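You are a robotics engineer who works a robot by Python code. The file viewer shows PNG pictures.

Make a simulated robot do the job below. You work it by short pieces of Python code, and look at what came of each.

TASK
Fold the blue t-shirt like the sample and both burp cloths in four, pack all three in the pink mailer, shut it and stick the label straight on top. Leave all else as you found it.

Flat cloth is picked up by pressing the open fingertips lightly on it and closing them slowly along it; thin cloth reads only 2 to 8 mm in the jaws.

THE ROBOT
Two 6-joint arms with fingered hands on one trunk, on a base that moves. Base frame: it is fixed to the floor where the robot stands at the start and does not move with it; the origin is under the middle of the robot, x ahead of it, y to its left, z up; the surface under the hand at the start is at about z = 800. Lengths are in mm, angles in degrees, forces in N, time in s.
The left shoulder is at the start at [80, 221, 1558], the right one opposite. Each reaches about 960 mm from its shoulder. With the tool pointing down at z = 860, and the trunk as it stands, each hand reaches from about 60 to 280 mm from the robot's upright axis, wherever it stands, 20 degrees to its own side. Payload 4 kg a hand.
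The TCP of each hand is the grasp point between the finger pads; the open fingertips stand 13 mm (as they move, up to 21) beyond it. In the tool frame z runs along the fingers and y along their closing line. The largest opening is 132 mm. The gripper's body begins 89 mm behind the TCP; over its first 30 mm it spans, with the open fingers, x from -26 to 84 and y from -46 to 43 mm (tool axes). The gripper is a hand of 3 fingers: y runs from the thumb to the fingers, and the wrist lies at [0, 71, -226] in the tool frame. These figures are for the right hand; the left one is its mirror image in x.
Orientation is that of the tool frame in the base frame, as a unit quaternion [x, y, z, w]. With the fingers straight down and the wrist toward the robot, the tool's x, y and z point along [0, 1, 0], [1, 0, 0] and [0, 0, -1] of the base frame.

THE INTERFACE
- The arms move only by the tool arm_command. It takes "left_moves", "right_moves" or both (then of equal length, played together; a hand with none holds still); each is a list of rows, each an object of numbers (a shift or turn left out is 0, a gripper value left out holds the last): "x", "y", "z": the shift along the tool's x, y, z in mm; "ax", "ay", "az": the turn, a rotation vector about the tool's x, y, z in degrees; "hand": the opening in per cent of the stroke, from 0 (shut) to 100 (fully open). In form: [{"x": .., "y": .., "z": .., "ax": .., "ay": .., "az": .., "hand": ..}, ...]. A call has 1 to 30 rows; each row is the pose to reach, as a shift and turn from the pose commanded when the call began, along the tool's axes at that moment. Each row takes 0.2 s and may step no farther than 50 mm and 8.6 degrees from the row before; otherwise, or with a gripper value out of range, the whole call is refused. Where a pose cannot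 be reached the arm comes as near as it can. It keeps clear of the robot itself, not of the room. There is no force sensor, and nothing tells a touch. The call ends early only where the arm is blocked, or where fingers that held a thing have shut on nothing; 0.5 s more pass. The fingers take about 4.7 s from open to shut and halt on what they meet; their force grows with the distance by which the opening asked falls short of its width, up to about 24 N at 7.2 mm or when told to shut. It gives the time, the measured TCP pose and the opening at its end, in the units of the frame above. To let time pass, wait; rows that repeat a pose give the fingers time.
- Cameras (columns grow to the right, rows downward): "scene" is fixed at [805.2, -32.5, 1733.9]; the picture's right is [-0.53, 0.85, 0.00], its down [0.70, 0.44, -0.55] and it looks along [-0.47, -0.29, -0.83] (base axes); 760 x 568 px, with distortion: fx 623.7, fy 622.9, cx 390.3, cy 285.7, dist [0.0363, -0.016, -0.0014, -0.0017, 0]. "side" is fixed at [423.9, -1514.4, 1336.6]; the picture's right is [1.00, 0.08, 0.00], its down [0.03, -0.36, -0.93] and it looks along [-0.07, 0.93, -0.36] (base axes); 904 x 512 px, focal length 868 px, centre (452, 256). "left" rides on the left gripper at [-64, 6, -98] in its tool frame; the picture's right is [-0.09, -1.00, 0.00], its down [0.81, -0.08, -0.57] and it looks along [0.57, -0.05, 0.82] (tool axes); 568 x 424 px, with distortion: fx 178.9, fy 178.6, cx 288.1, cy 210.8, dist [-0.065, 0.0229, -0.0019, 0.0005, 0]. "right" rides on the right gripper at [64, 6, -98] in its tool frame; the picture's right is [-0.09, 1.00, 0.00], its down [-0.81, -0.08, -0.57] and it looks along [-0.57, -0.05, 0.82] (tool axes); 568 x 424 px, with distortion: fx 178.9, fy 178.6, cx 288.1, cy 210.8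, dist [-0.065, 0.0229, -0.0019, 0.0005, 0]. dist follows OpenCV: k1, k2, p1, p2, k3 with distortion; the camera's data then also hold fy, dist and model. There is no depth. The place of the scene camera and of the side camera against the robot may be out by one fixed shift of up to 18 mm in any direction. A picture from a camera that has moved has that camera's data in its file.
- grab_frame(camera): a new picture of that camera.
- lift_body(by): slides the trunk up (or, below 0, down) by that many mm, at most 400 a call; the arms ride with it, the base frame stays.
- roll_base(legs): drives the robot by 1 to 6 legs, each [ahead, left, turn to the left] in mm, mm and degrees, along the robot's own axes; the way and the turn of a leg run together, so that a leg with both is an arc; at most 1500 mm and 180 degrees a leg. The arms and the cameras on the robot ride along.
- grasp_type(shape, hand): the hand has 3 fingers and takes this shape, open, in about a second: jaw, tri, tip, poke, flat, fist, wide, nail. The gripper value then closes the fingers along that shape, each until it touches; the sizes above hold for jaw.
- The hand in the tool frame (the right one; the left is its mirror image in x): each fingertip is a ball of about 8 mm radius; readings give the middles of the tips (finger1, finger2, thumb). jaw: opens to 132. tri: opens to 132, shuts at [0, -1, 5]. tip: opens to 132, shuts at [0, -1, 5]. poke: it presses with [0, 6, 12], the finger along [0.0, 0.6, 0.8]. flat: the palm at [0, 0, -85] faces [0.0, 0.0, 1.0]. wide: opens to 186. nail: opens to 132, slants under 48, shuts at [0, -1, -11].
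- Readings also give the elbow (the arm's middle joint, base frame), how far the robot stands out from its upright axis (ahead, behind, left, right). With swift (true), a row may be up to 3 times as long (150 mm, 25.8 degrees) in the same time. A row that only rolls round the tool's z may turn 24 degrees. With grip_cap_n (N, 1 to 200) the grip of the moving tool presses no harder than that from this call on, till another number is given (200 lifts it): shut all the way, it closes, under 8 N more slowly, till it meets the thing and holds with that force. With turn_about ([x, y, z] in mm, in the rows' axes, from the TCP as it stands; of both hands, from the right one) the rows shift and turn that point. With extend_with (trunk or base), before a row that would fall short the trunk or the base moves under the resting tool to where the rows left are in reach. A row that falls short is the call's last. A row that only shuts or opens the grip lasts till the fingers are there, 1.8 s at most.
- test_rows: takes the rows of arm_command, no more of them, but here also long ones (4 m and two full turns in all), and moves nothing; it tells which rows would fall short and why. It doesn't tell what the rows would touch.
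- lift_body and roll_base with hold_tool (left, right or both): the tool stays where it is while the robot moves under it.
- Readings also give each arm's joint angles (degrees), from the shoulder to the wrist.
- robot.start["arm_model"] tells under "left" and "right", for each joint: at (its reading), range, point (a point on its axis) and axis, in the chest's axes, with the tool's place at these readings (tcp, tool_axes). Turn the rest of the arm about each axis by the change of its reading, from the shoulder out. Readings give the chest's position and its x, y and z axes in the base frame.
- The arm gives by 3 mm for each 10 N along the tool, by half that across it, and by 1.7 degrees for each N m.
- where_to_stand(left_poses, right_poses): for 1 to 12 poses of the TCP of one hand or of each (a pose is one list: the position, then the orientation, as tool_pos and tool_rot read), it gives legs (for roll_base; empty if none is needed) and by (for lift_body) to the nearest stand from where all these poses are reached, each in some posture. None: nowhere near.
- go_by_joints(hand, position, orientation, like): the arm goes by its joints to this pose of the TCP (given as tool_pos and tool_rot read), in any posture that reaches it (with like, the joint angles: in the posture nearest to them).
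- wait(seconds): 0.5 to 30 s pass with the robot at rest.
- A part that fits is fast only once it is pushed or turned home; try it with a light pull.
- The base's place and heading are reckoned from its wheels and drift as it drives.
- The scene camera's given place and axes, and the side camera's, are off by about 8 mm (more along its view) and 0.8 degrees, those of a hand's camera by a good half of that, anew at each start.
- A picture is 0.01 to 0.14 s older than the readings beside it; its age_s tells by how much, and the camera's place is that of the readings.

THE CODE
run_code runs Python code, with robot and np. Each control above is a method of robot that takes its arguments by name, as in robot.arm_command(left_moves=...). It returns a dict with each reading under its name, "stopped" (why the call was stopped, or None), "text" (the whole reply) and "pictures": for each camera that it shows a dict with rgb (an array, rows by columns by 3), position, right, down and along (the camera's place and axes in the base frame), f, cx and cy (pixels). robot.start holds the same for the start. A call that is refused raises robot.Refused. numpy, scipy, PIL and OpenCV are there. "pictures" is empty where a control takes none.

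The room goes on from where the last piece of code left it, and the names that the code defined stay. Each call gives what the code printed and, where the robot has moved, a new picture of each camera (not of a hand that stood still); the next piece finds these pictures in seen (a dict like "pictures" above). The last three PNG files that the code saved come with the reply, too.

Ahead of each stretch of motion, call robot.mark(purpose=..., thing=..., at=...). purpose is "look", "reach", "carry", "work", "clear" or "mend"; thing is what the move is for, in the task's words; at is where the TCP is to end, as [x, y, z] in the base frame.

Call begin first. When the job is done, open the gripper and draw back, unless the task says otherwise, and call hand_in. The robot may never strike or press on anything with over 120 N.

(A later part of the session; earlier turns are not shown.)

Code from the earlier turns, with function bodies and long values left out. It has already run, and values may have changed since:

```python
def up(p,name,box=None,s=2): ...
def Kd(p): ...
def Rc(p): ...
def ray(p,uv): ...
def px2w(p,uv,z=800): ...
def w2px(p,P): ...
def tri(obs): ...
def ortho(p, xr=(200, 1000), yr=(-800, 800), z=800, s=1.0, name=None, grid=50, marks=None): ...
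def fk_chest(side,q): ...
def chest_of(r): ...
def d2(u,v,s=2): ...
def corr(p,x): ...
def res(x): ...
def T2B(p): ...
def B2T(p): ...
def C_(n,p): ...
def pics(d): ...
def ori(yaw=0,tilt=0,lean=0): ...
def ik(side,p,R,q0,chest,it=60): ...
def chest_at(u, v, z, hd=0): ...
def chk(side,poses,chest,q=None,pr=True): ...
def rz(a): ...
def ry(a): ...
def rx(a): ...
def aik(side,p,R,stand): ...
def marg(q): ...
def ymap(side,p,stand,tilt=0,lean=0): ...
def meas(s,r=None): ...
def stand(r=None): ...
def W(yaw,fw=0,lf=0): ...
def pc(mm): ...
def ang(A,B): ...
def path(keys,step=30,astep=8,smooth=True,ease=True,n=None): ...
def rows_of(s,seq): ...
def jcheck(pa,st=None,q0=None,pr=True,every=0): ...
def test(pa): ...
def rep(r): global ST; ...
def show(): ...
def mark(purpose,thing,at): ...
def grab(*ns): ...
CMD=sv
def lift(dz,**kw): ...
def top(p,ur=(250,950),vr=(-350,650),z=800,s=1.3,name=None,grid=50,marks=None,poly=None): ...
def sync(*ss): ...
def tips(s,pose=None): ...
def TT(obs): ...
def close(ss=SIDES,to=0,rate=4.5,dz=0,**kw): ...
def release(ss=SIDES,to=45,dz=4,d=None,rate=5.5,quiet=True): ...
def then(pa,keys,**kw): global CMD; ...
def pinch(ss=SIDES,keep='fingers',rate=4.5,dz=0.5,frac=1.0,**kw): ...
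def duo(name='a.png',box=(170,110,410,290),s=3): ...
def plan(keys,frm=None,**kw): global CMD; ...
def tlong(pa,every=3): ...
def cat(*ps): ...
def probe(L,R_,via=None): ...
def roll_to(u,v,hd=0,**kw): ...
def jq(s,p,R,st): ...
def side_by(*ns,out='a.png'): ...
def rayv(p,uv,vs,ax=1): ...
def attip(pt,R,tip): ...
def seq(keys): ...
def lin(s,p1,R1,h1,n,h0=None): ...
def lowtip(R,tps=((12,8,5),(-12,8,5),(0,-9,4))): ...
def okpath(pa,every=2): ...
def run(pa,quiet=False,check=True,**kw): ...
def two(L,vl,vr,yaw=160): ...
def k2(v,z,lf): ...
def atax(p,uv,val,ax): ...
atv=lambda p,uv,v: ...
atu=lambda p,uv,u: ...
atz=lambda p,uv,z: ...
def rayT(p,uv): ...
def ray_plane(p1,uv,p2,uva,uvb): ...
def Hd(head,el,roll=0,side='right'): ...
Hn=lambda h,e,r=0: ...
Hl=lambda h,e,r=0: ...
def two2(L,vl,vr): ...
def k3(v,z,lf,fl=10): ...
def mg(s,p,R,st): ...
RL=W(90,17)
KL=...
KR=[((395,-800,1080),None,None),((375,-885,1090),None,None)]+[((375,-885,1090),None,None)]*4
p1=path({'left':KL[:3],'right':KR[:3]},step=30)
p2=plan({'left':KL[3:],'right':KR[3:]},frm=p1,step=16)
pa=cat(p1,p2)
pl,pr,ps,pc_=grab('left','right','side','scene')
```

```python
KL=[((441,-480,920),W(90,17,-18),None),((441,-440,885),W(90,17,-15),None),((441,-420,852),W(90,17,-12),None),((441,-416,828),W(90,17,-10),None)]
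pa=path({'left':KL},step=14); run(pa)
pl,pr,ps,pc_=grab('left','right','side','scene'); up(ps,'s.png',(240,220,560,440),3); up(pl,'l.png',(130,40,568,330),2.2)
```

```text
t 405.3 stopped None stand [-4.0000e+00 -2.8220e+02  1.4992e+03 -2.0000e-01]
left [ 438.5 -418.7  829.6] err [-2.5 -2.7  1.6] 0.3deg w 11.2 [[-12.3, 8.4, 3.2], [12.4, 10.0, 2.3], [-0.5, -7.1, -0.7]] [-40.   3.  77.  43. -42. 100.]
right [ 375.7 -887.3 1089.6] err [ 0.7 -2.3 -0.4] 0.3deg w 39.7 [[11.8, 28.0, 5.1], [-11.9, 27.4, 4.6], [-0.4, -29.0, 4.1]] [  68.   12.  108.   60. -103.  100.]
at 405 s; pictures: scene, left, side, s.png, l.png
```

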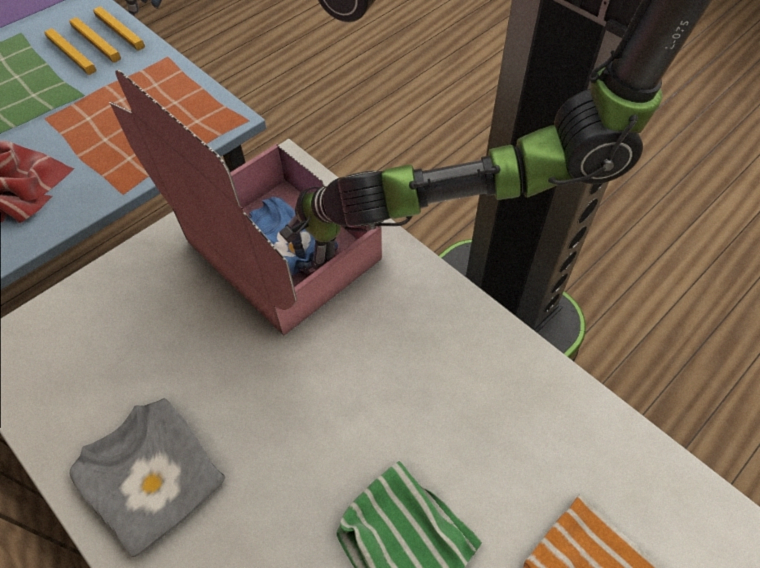

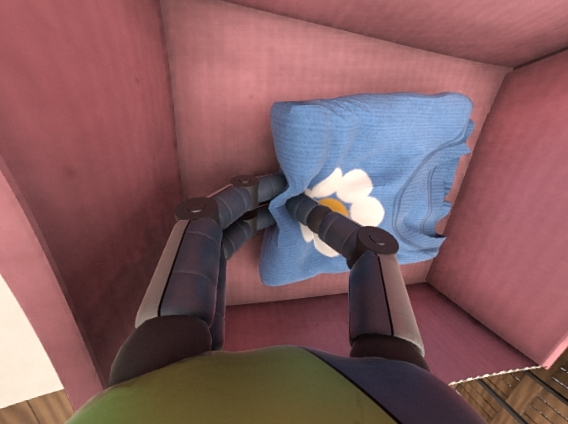

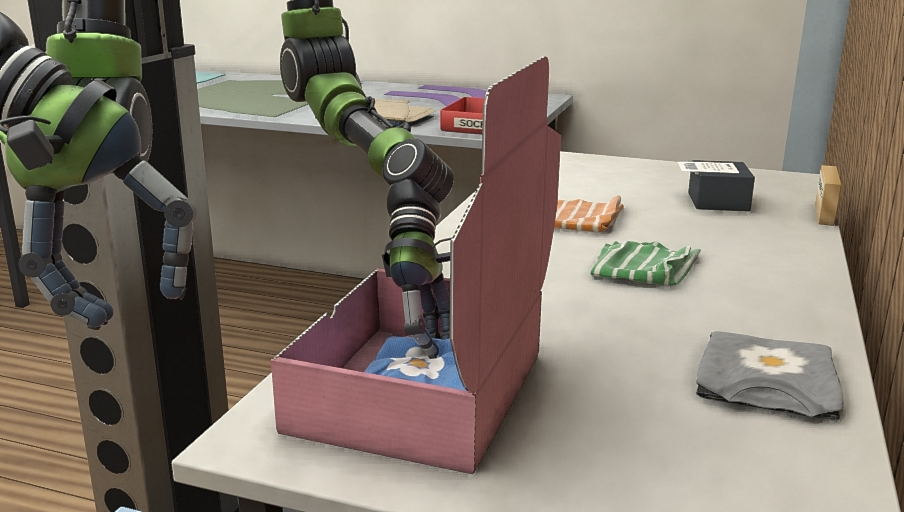

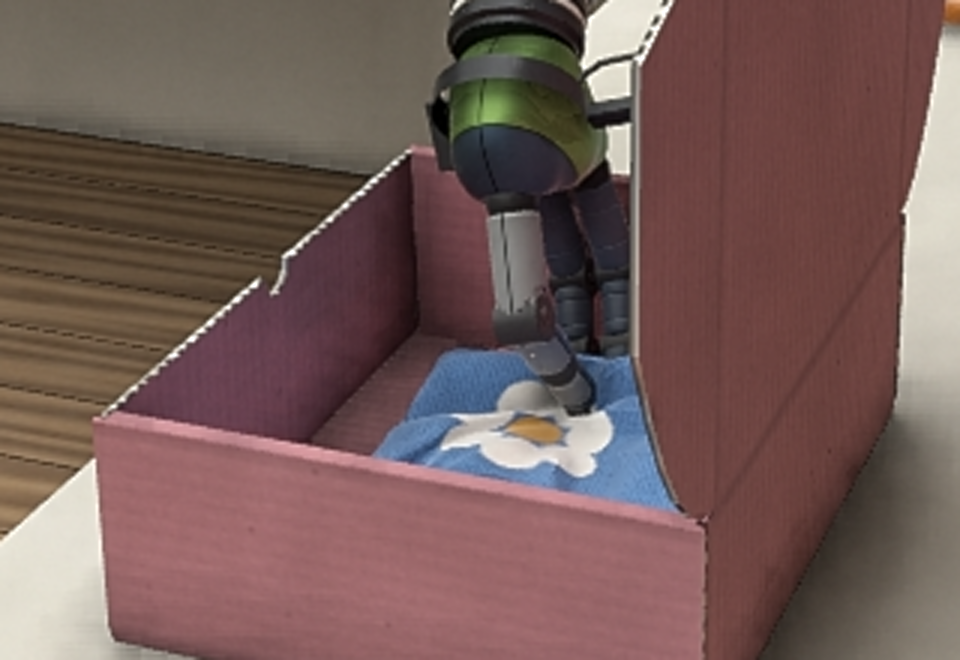

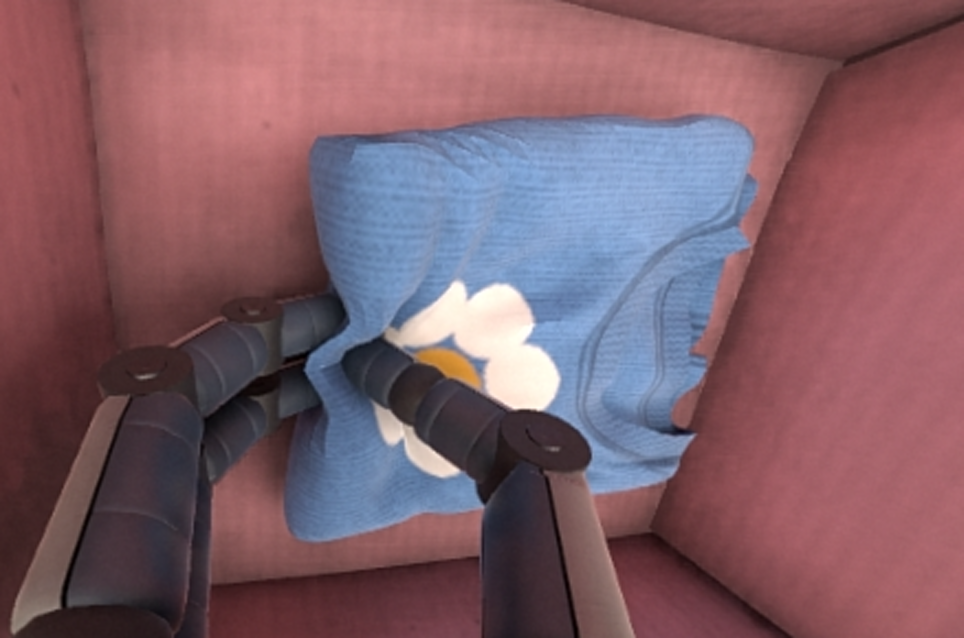

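```python
mark('clear','blue t-shirt',[441,-400,980])
p0=CMD['left'][0]
pa={'left':lin('left',p0+[0,1,2],W(90,17,-2),pc(34),4)}
p2=plan({'left':[(p0+[0,2,45],W(90,17,0),None),((445,-390,985),W(90,17,0),pc(40))]},frm=pa,step=24)
run(cat(pa,p2))
pl,pr,ps,pc_=grab('left','right','side','scene'); top(pl,(300,580),(-640,-320),822,3,'t.png'); up(pc_,'c.png',(200,130,400,330),4)
```

```text
t 408.1 stopped None stand [-4.0000e+00 -2.8220e+02  1.4992e+03 -3.0000e-01]
left [ 442.8 -391.7  986.4] err [-2.2 -1.7  1.4] 0.6deg w 38.4 [[-11.9, 28.3, 6.0], [11.8, 26.4, 5.5], [-0.7, -28.0, 4.6]] [-40.   3. 106.  22. -71. 124.]
right [ 375.7 -887.3 1089.5] err [ 0.7 -2.3 -0.5] 0.3deg w 39.7 [[11.8, 28.0, 5.1], [-11.9, 27.4, 4.6], [-0.4, -29.0, 4.1]] [  68.   12.  108.   60. -103.  100.]
at 408 s; pictures: scene, left, side, t.png, c.png
```

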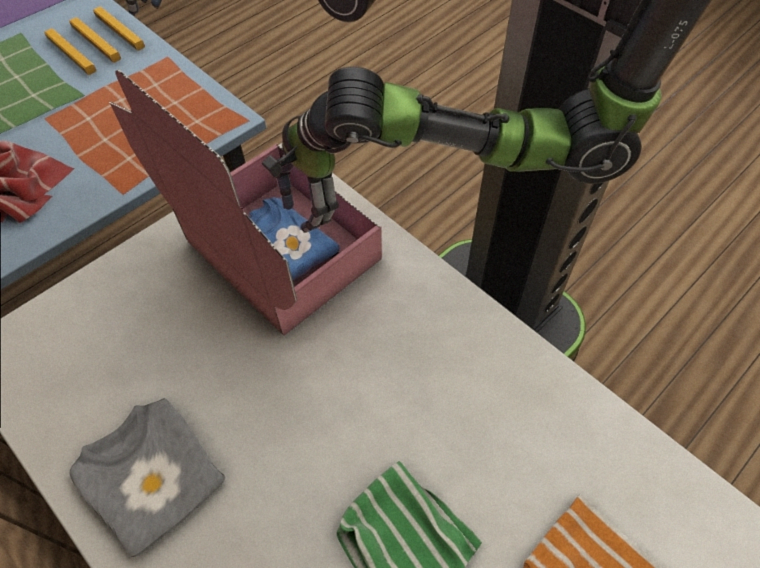

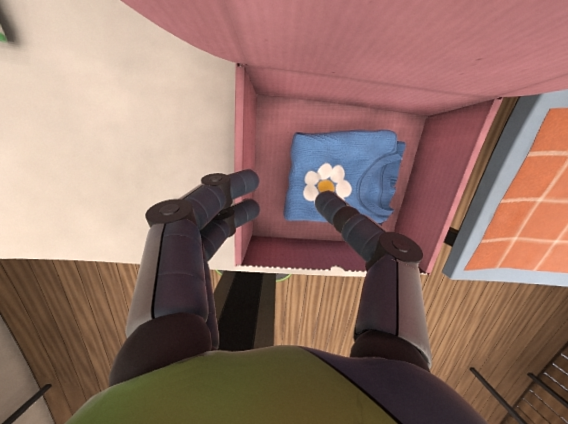

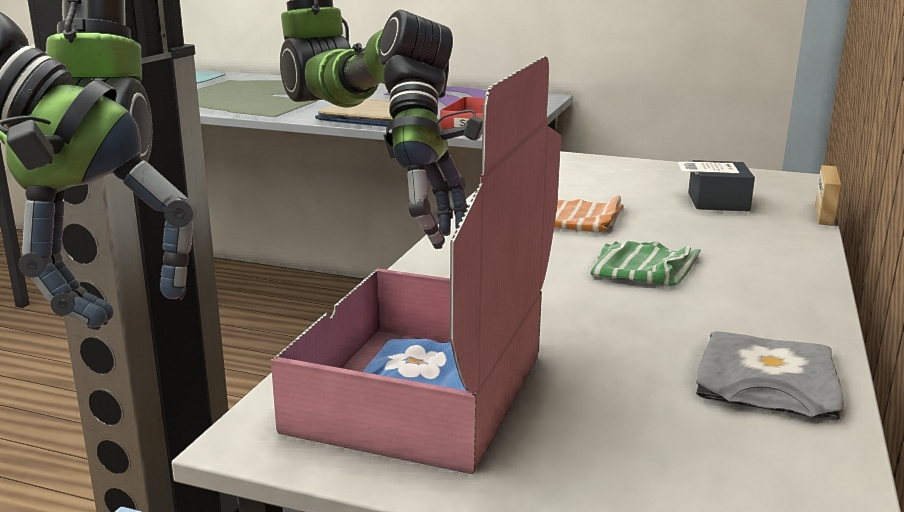

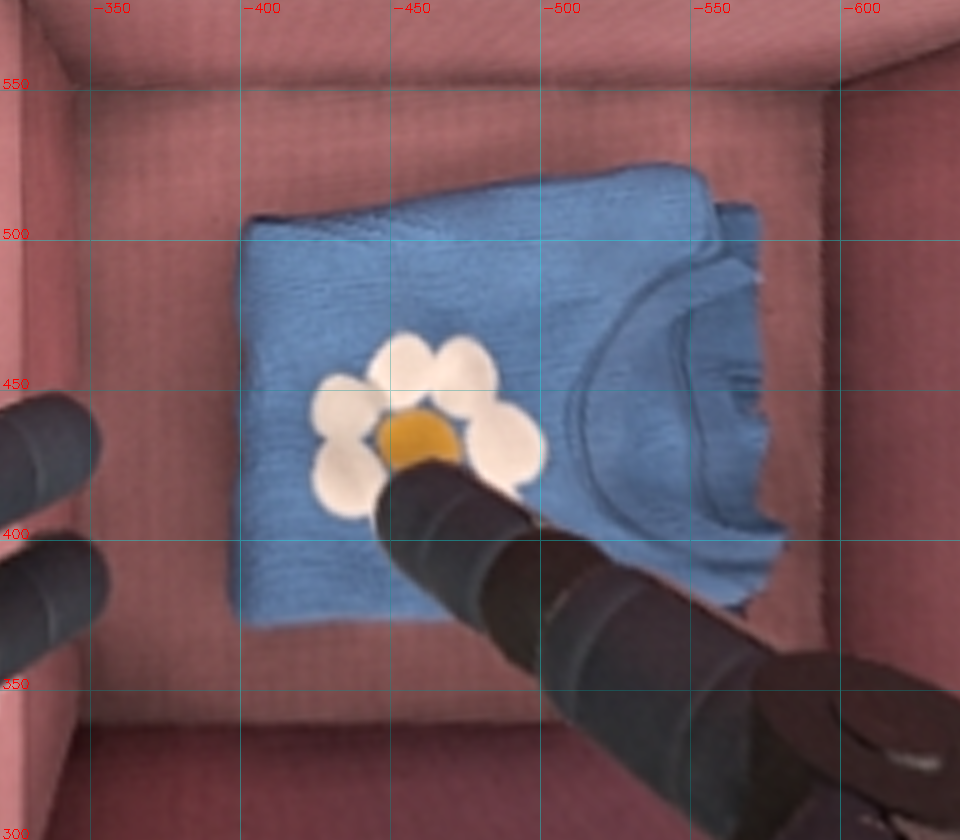

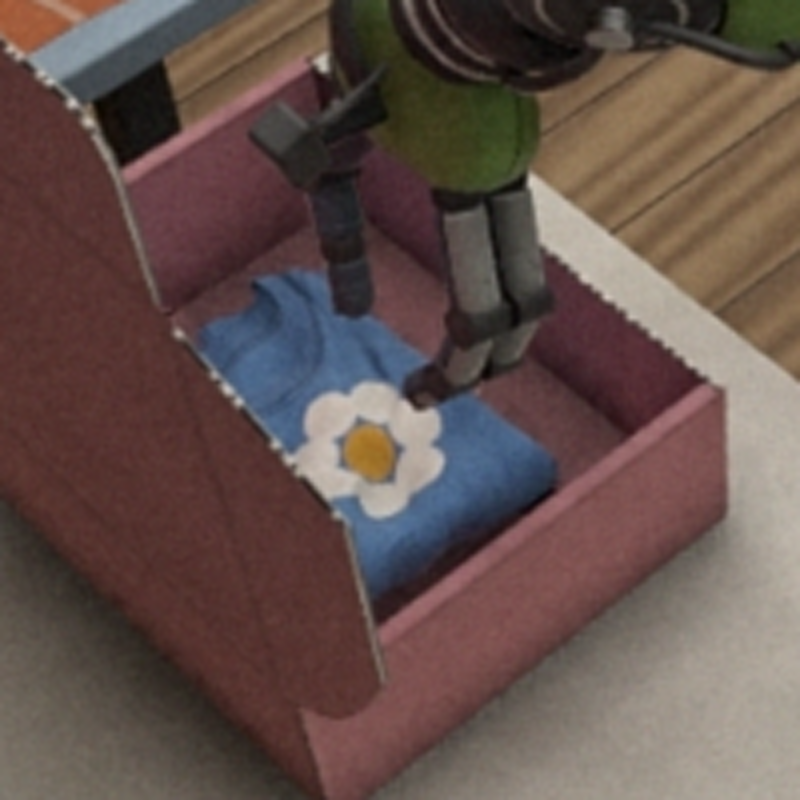

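```python
mark('reach','green burp cloth',[642,-25,870])
RL=W(90,17)
pa=path({'left':[((460,-210,975),RL,None),((600,-60,915),RL,None),((642,-28,875),RL,pc(42))]},step=32)
jcheck(pa); run(pa)
pl,pc_=grab('left','scene'); top(pl,(520,780),(-90,180),812,2.6,'tl.png'); top(pc_,(520,780),(-90,180),812,2.6,'tc.png'); side_by('tl.png','tc.png',out='t.png')
```

```text
left 16 rows; reach margin 69 joint margin 28 (row 10) max jump 9 end [ 12.  21.  63.  43. -81.  66.]
t 411.8 stopped None stand [-4.0000e+00 -2.8220e+02  1.4992e+03 -3.0000e-01]
left [640.5 -30.9 874.8] err [-1.5 -2.9 -0.2] 0.2deg w 40.3 [[-12.2, 28.6, 6.2], [12.0, 28.5, 5.8], [0.3, -30.0, 4.3]] [ 12.  21.  63.  44. -81.  66.]
right [ 375.3 -887.  1089.8] err [ 0.3 -2.  -0.2] 0.3deg w 39.7 [[11.8, 28.0, 5.1], [-11.9, 27.4, 4.6], [-0.4, -29.0, 4.1]] [  68.   12.  108.   61. -103.  100.]
at 412 s; pictures: scene, left, side, t.png
```

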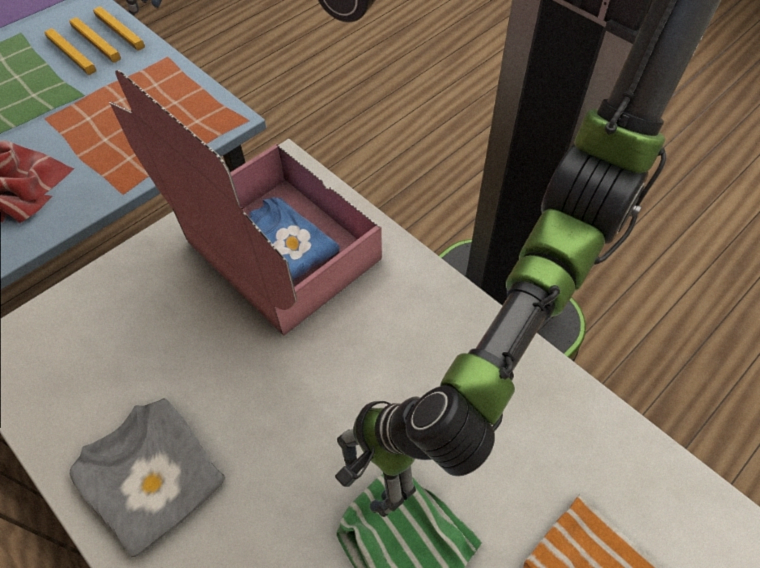

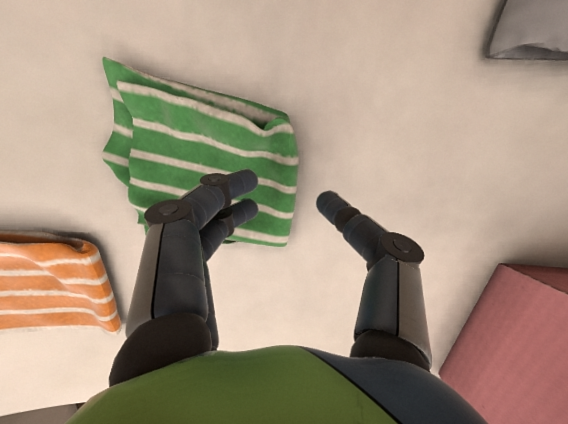

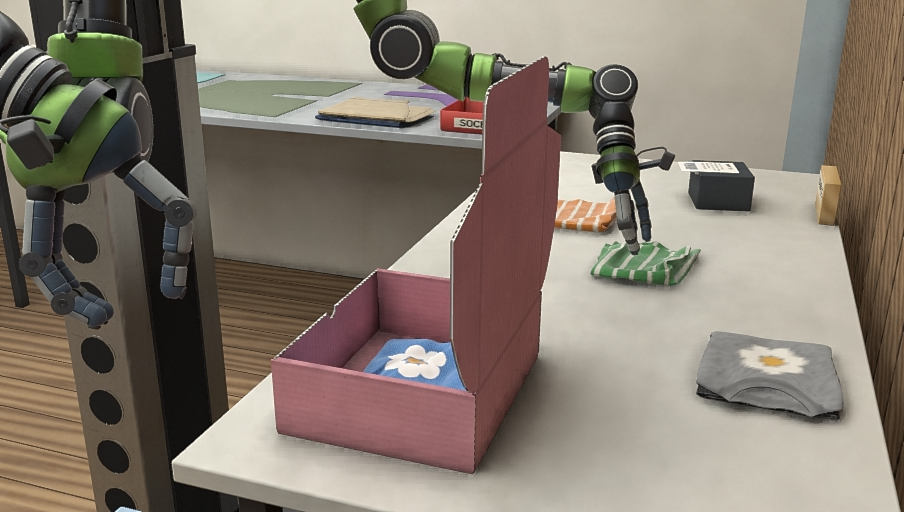

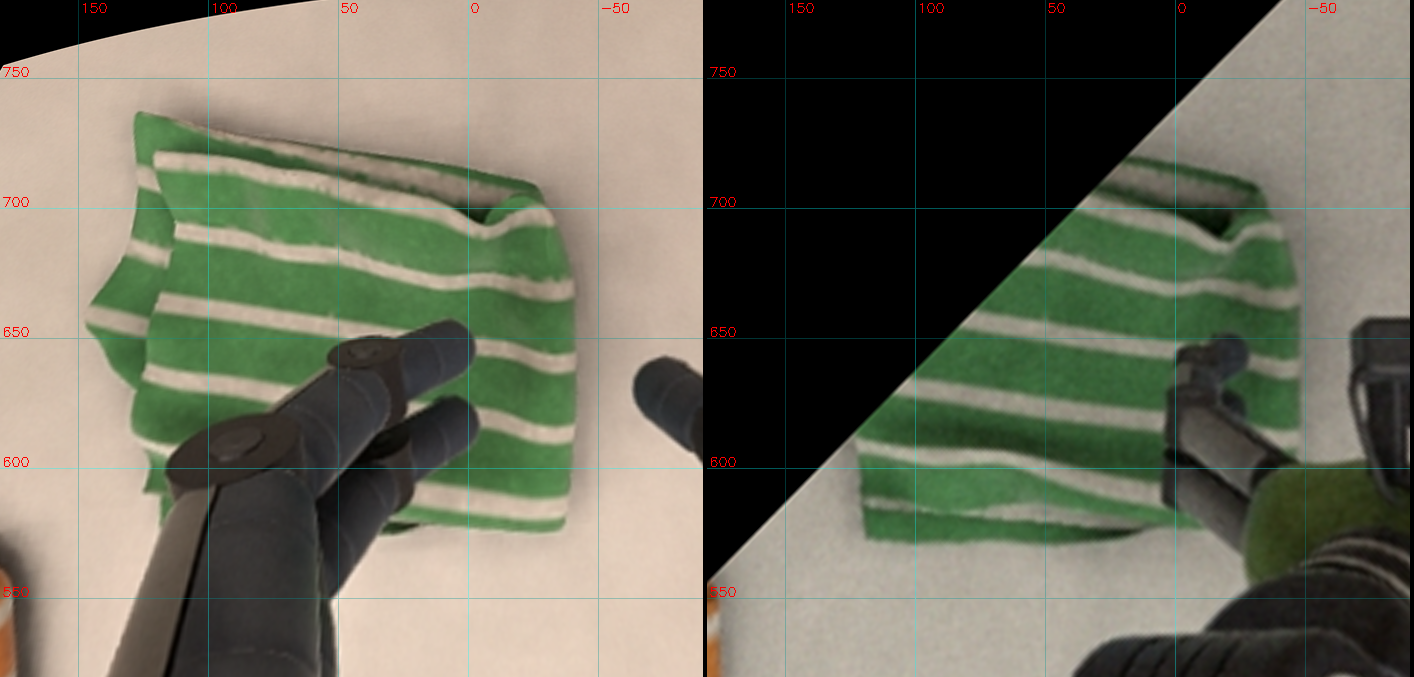

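```python
RL=W(84,12)
pa=path({'left':[((643,-26,840),RL,pc(36)),((643,-26,815),RL,None)]},step=18); run(pa)
pl,=grab('left'); up(pl,'r0.png',(130,70,450,310),2.6)
mark('work','green burp cloth',[644,-13,815])
pinch(['left'],keep='fingers',frac=0.75,dz=-0.5)
pl,=grab('left'); up(pl,'r1.png',(130,70,450,310),2.6); side_by('r0.png','r1.png',out='t.png')
mark('carry','green burp cloth',[447,-538,856])
pa=path({'left':[((644,-8,845),RL,None),((645,25,950),RL,None),((590,-20,1025),W(87,13),None),((470,-170,1040),W(90,13),None)]},step=22)
jcheck(pa); run(pa)
pl,pr,ps,pc_=grab('left','right','side','scene'); up(pl,'l.png',(150,70,450,330),3); up(pc_,'c.png',(320,230,500,420),4); side_by('l.png','c.png',out='t2.png')
```

```text
t 413.3 stopped None stand [-4.0000e+00 -2.8220e+02  1.4994e+03 -2.0000e-01]
left [642.3 -28.9 818. ] err [-0.7 -2.9  3. ] 0.4deg w 36.3 [[-12.0, 25.6, 4.9], [12.0, 26.4, 5.0], [0.6, -26.8, 3.6]] [ 12.  32.  37.  42. -76.  54.]
right [ 374.8 -887.1 1089.9] err [-0.2 -2.1 -0.1] 0.3deg w 39.7 [[11.8, 28.0, 5.1], [-11.9, 27.4, 4.6], [-0.4, -29.0, 4.1]] [  68.   12.  108.   61. -103.  100.]
t 415.5 stopped None stand [-4.0000e+00 -2.8230e+02  1.4993e+03 -3.0000e-01]
left [644.3 -16.7 816.3] err [-0.1 -4.2  1.8] 0.5deg w 14.6 [[-12.1, 10.5, 2.8], [11.5, 10.5, 3.2], [-0.3, -8.3, -0.1]] [ 13.  34.  33.  42. -75.  52.]
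right [ 375.3 -887.4 1089.5] err [ 0.3 -2.4 -0.5] 0.3deg w 39.7 [[11.8, 28.0, 5.1], [-11.9, 27.4, 4.6], [-0.4, -29.0, 4.1]] [  68.   12.  108.   60. -103.  100.]
left 21 rows; reach margin 17 joint margin 9 (row 12) max jump 8 end [ -6.  -2. 121.  39. -99. 105.]
t 420.3 stopped None stand [-4.0000e+00 -2.8220e+02  1.4992e+03 -3.0000e-01]
left [ 468.6 -171.8 1040.2] err [-1.4 -1.8  0.2] 0.4deg w 12.1 [[-12.1, 8.9, 2.8], [12.9, 10.8, 4.0], [0.2, -7.0, -0.4]] [ -6.  -2. 122.  39. -99. 105.]
right [ 375.9 -887.2 1089.5] err [ 0.9 -2.2 -0.5] 0.3deg w 39.7 [[11.8, 28.0, 5.1], [-11.9, 27.4, 4.6], [-0.4, -29.0, 4.1]] [  68.   12.  108.   60. -103.  100.]
at 422 s; pictures: scene, left, side, t.png, t2.png
```

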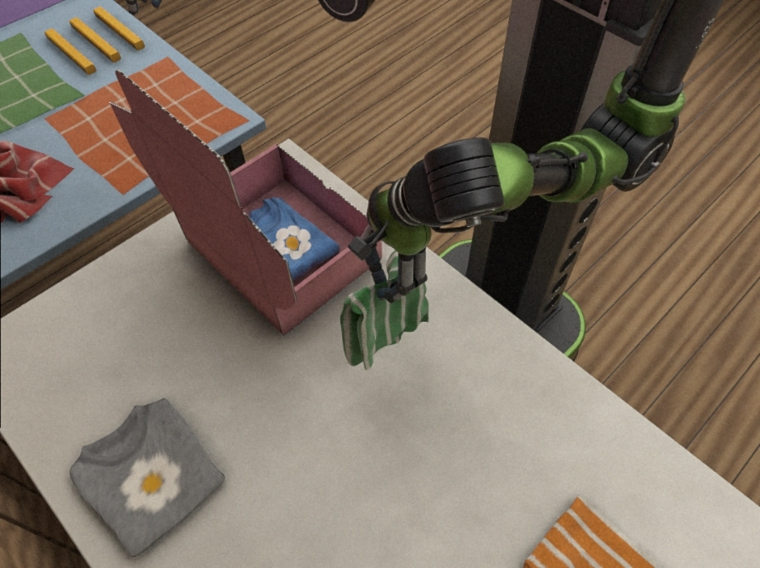

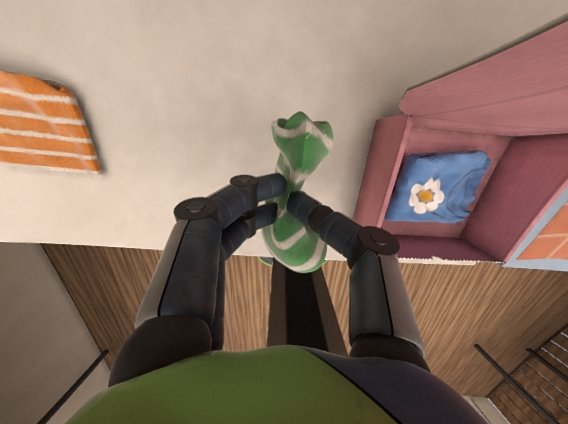

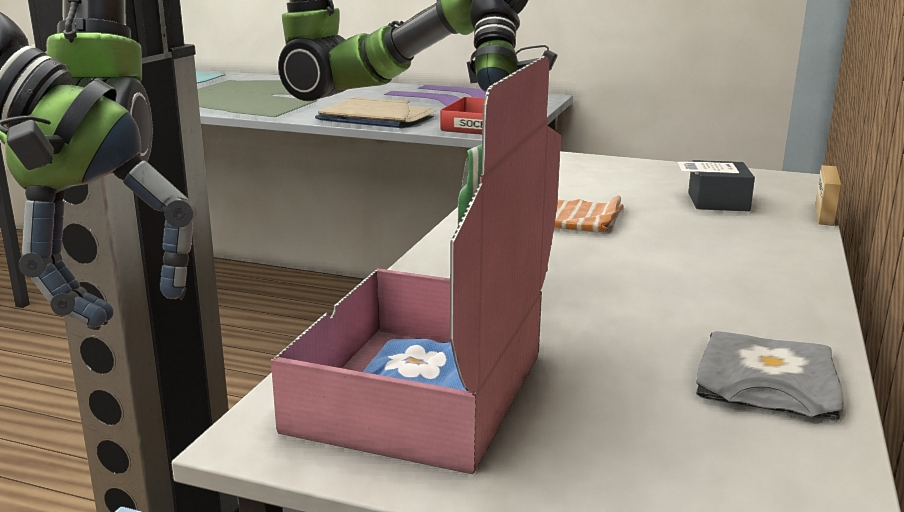

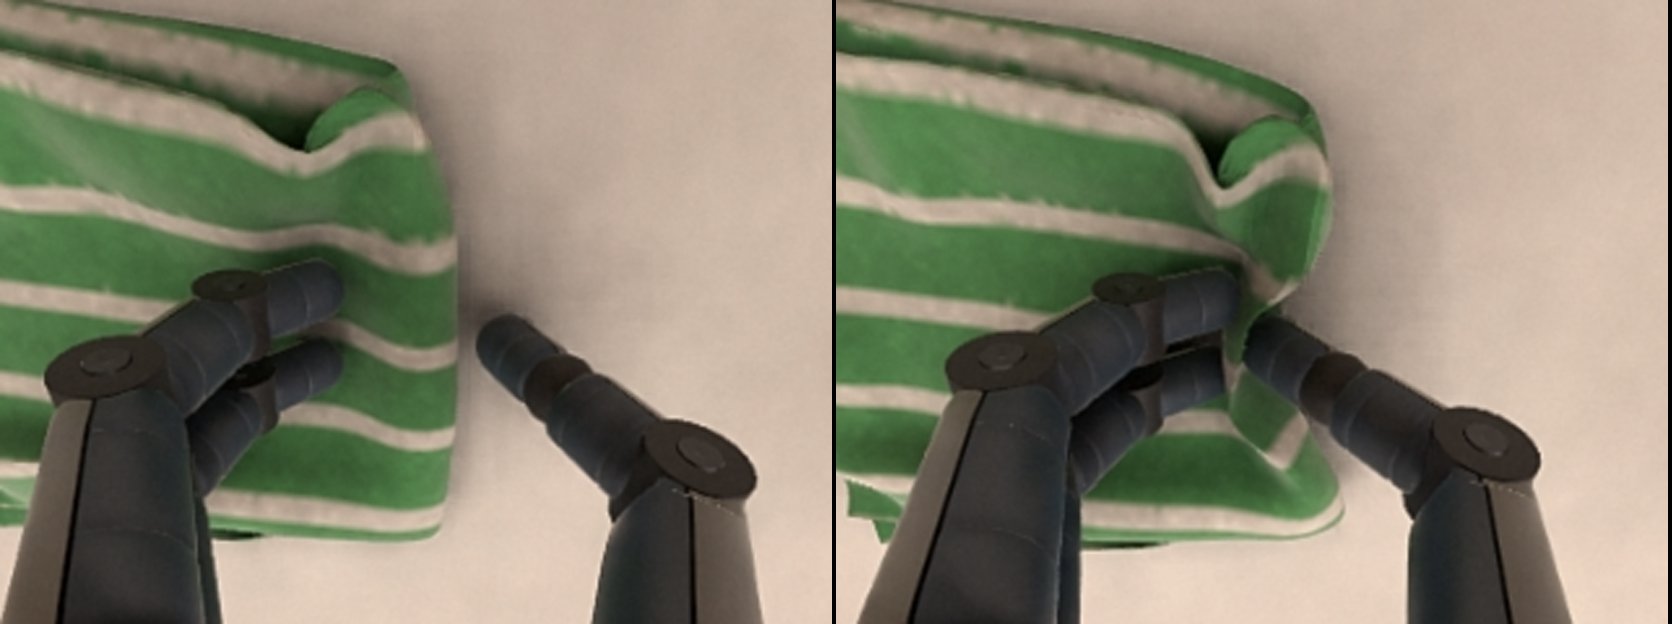

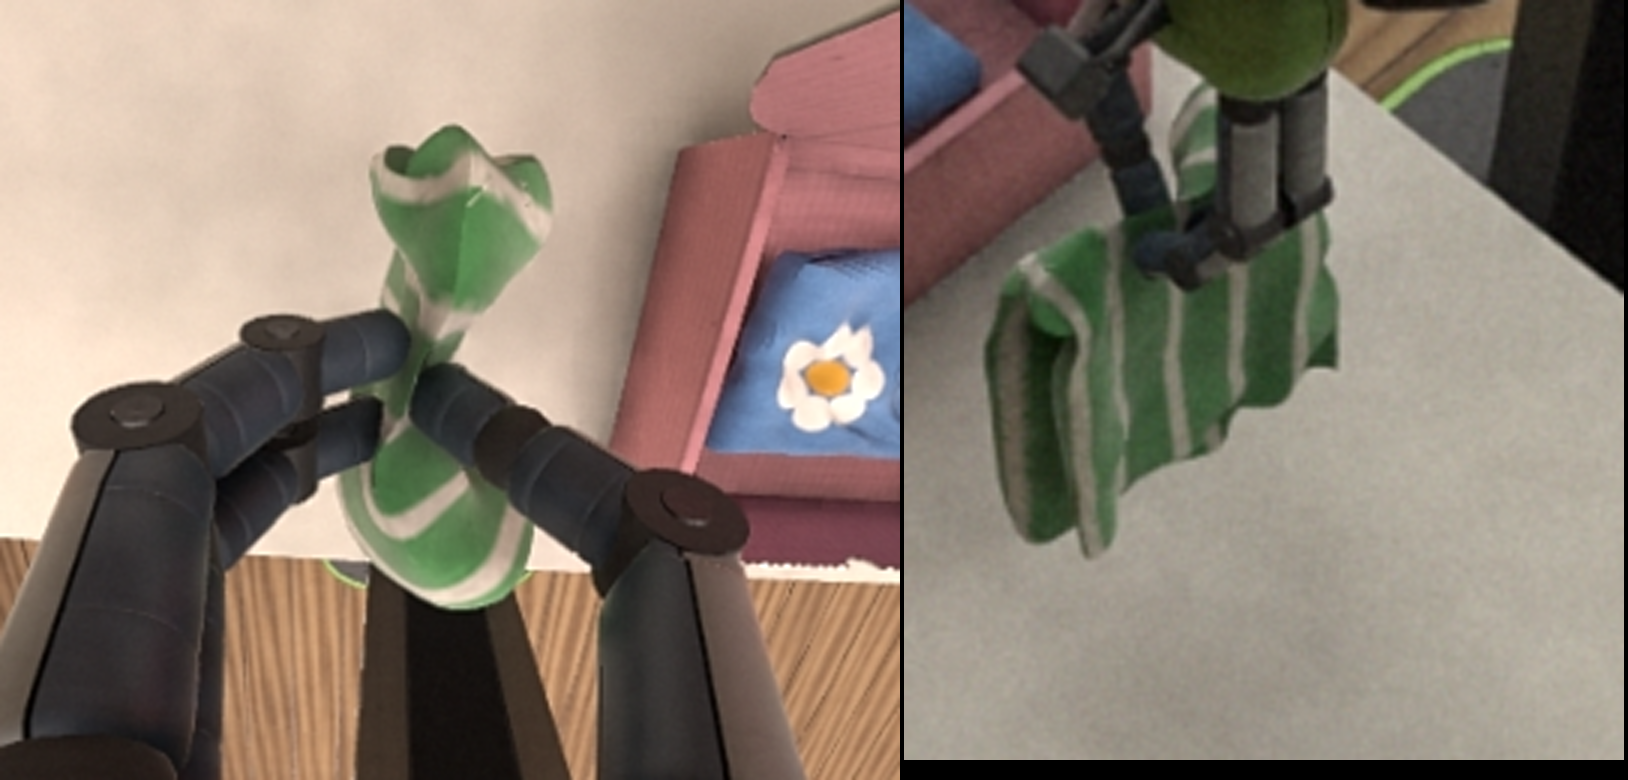

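```python
KL=[((444,-270,1018),W(90,13),None),((443,-365,1000),W(90,13,8),None),((443,-435,960),W(90,13,15),None),((443,-492,915),W(90,13,16),None),((443,-524,882),W(90,13,12),None),((443,-536,858),W(90,13,8),None)]
pa=path({'left':KL},step=17); jcheck(pa); run(pa)
pl,pr,ps,pc_=grab('left','right','side','scene'); up(ps,'s.png',(240,220,560,440),3); up(pl,'l.png',(0,40,440,330),2.2)
```

```text
left 27 rows; reach margin 44 joint margin 18 (row 0) max jump 5 end [-54.  27.  52.  13. -48. 134.]
t 428.1 stopped None stand [-4.0000e+00 -2.8220e+02  1.4992e+03 -3.0000e-01]
left [ 440.6 -538.5  860.1] err [-2.4 -2.5  2.1] 0.3deg w 11.5 [[-12.4, 9.4, 4.4], [12.9, 10.8, 4.0], [0.2, -7.0, -0.4]] [-54.  27.  54.  13. -48. 134.]
right [ 375.6 -887.3 1089.4] err [ 0.6 -2.3 -0.6] 0.3deg w 39.7 [[11.8, 28.0, 5.1], [-11.9, 27.4, 4.6], [-0.4, -29.0, 4.1]] [  68.   12.  109.   60. -103.  100.]
at 428 s; pictures: scene, left, side, s.png, l.png
```

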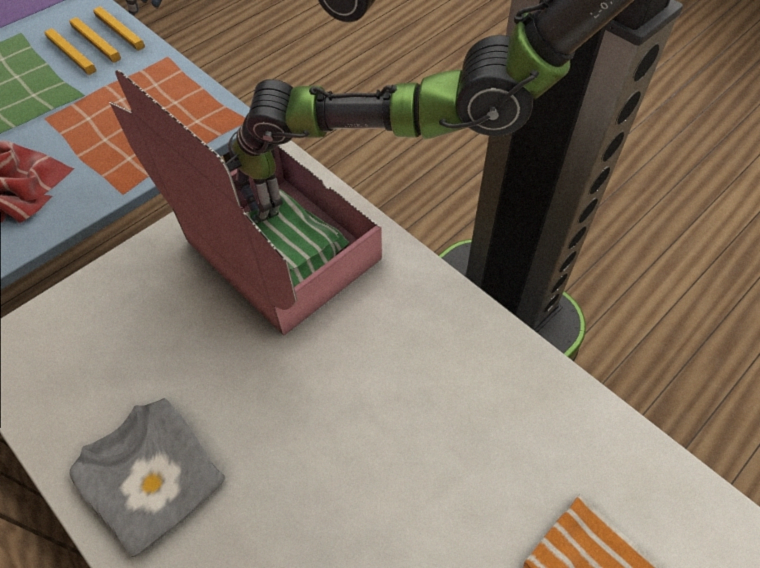

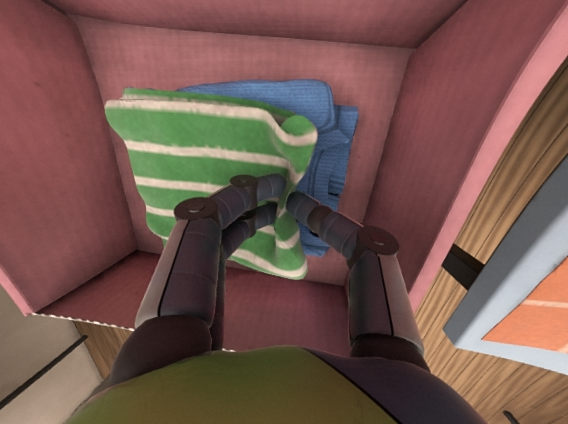

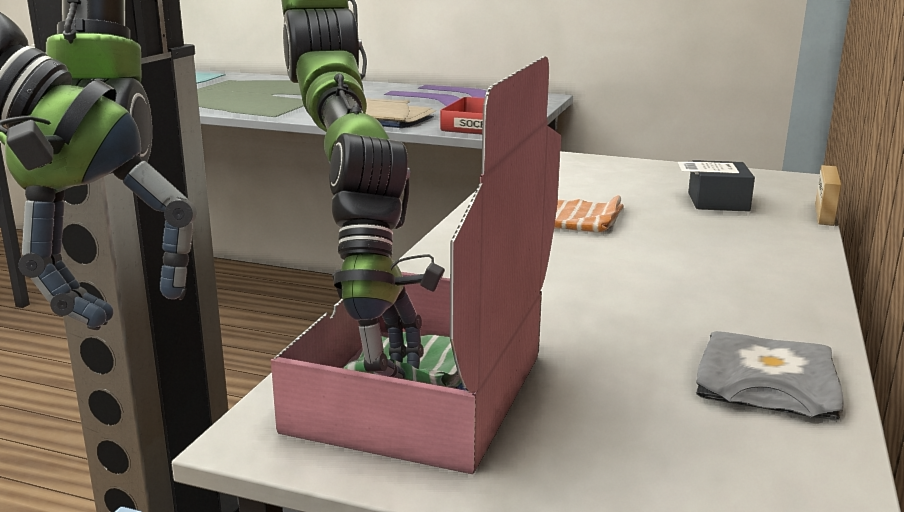

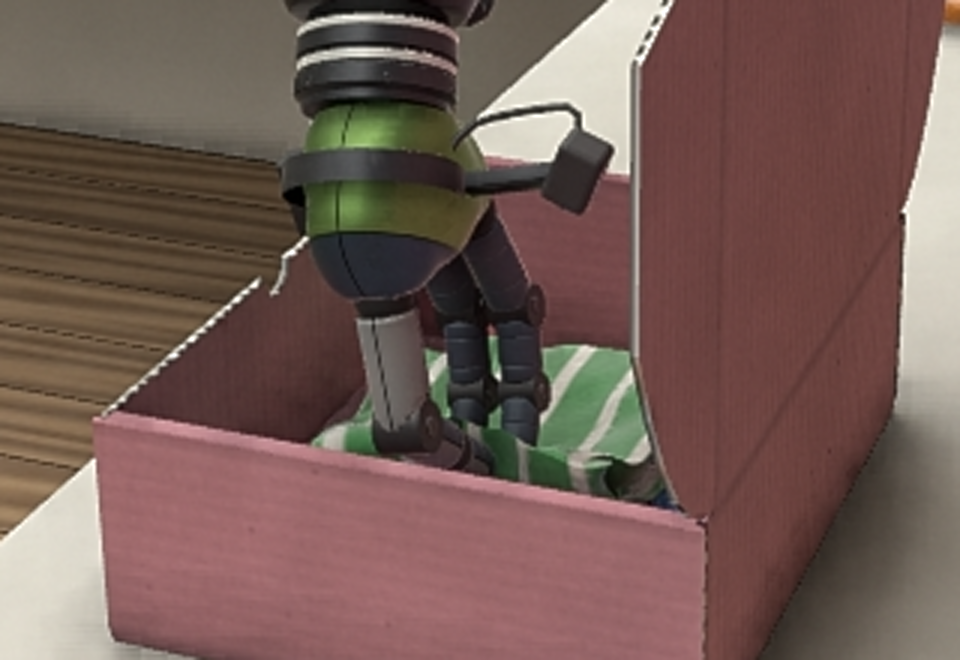

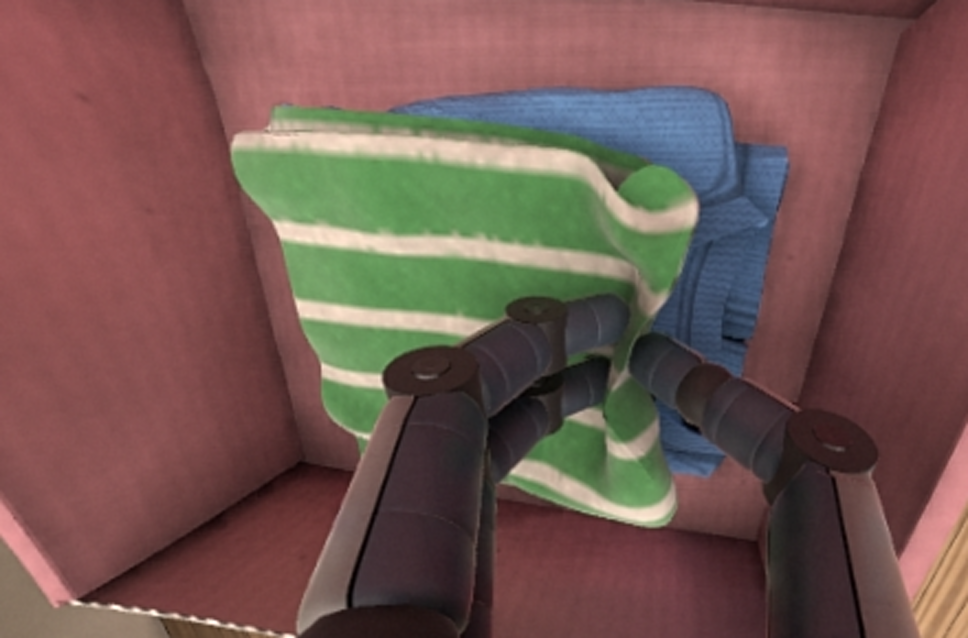

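```python
mark('clear','green burp cloth',[445,-440,990])
p0=CMD['left'][0]
pa={'left':lin('left',p0+[0,1,-3],W(90,13,3),pc(34),4)}
p2=plan({'left':[(p0+[0,4,45],W(90,13,0),None),((445,-440,990),W(90,15,0),pc(38))]},frm=pa,step=24)
run(cat(pa,p2))
pl,pr,ps,pc_=grab('left','right','side','scene'); top(pl,(300,580),(-640,-320),842,3,'t.png'); up(ps,'s.png',(240,240,560,440),3)
```

```text
t 431.1 stopped None stand [-4.0000e+00 -2.8220e+02  1.4992e+03 -3.0000e-01]
left [ 442.6 -442.4  991.4] err [-2.4 -2.4  1.4] 0.3deg w 38.8 [[-12.1, 27.1, 4.6], [11.4, 27.1, 5.2], [0.0, -27.6, 3.7]] [-45.   9. 100.  20. -71. 129.]
right [ 375.5 -887.1 1089.6] err [ 0.5 -2.1 -0.4] 0.3deg w 39.7 [[11.8, 28.0, 5.1], [-11.9, 27.4, 4.6], [-0.4, -29.0, 4.1]] [  68.   12.  108.   60. -103.  100.]
at 431 s; pictures: scene, left, side, t.png, s.png
```

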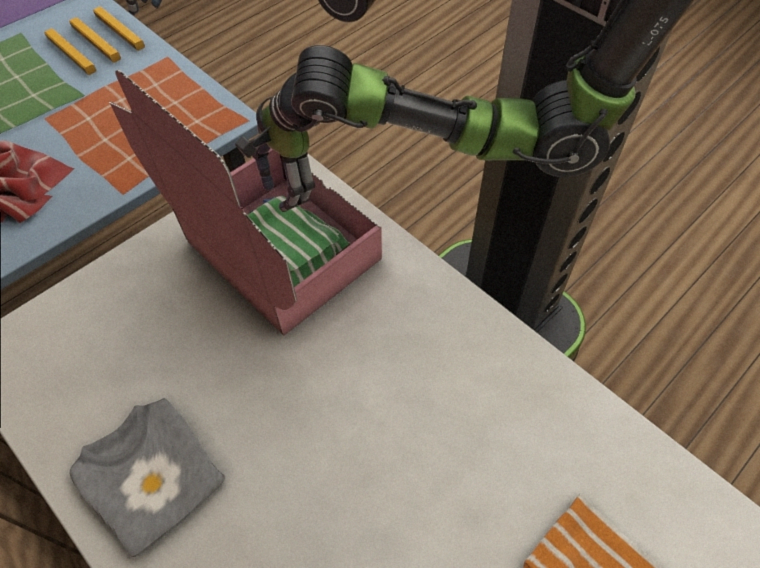

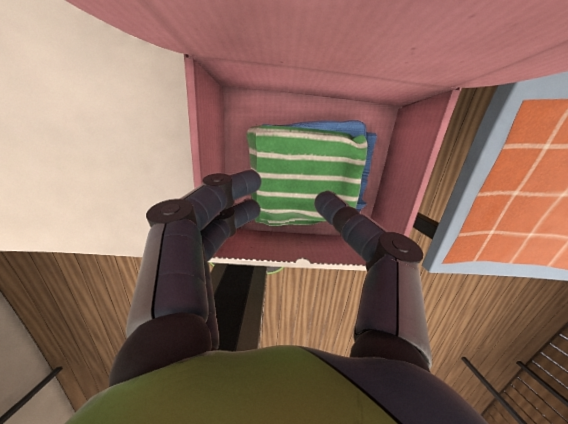

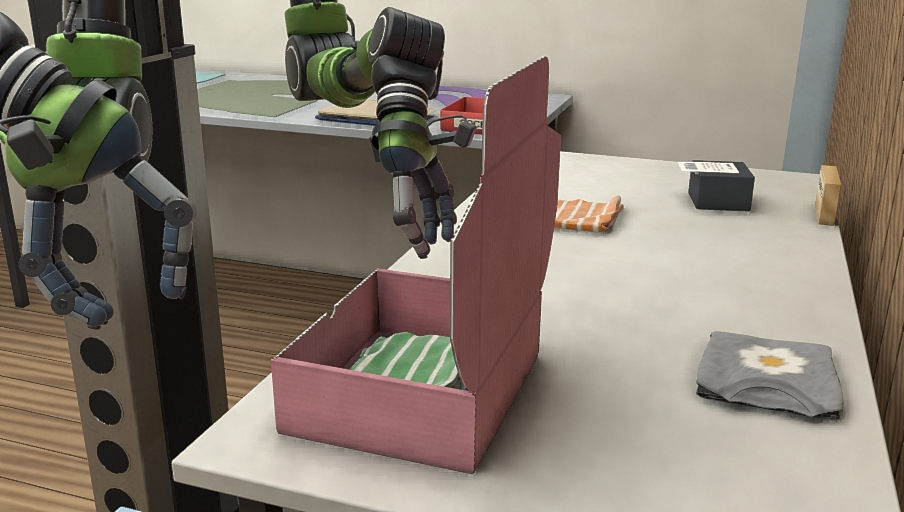

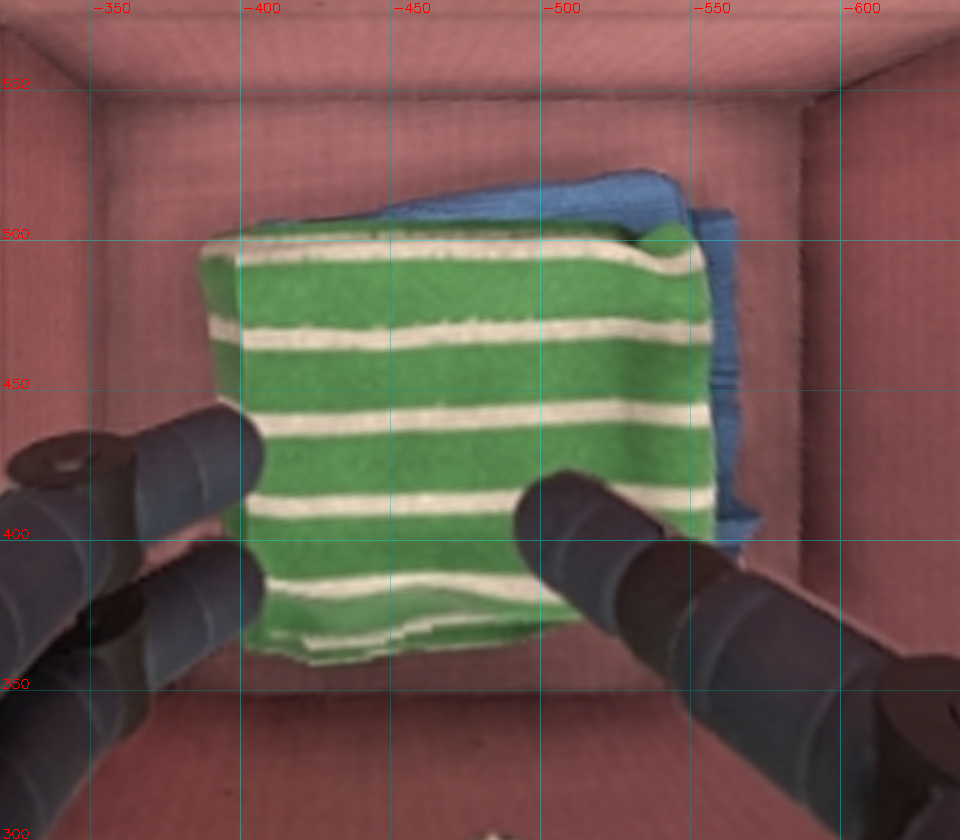

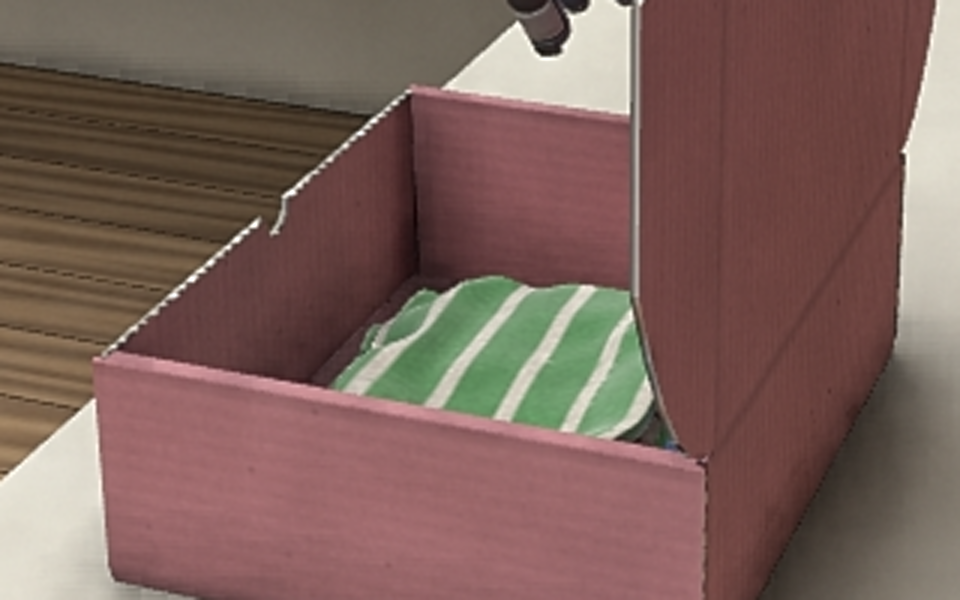

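```python
mark('reach','orange burp cloth',[492,198,865])
RL=W(90,14)
pa=path({'left':[((450,-230,975),W(90,15),None),((480,90,895),RL,None),((493,198,862),RL,pc(37))]},step=34)
jcheck(pa); run(pa)
pl,pc_=grab('left','scene'); top(pl,(380,620),(130,400),812,2.6,'t.png')
```

```text
left 21 rows; reach margin 78 joint margin 12 (row 17) max jump 7 end [  43.   18.   66.   38. -103.   45.]
t 435.9 stopped None stand [-4.0000e+00 -2.8220e+02  1.4992e+03 -3.0000e-01]
left [492.1 196.5 861.2] err [-0.9 -1.5 -0.8] 0.6deg w 38.8 [[-12.1, 27.1, 4.6], [11.4, 27.1, 5.2], [0.0, -27.6, 3.7]] [  43.   18.   66.   38. -103.   44.]
right [ 375.5 -886.5 1090. ] err [ 0.5 -1.5  0. ] 0.3deg w 39.7 [[11.8, 28.0, 5.1], [-11.9, 27.4, 4.6], [-0.4, -29.0, 4.1]] [  68.   12.  108.   60. -103.  100.]
at 436 s; pictures: scene, left, side, t.png
```

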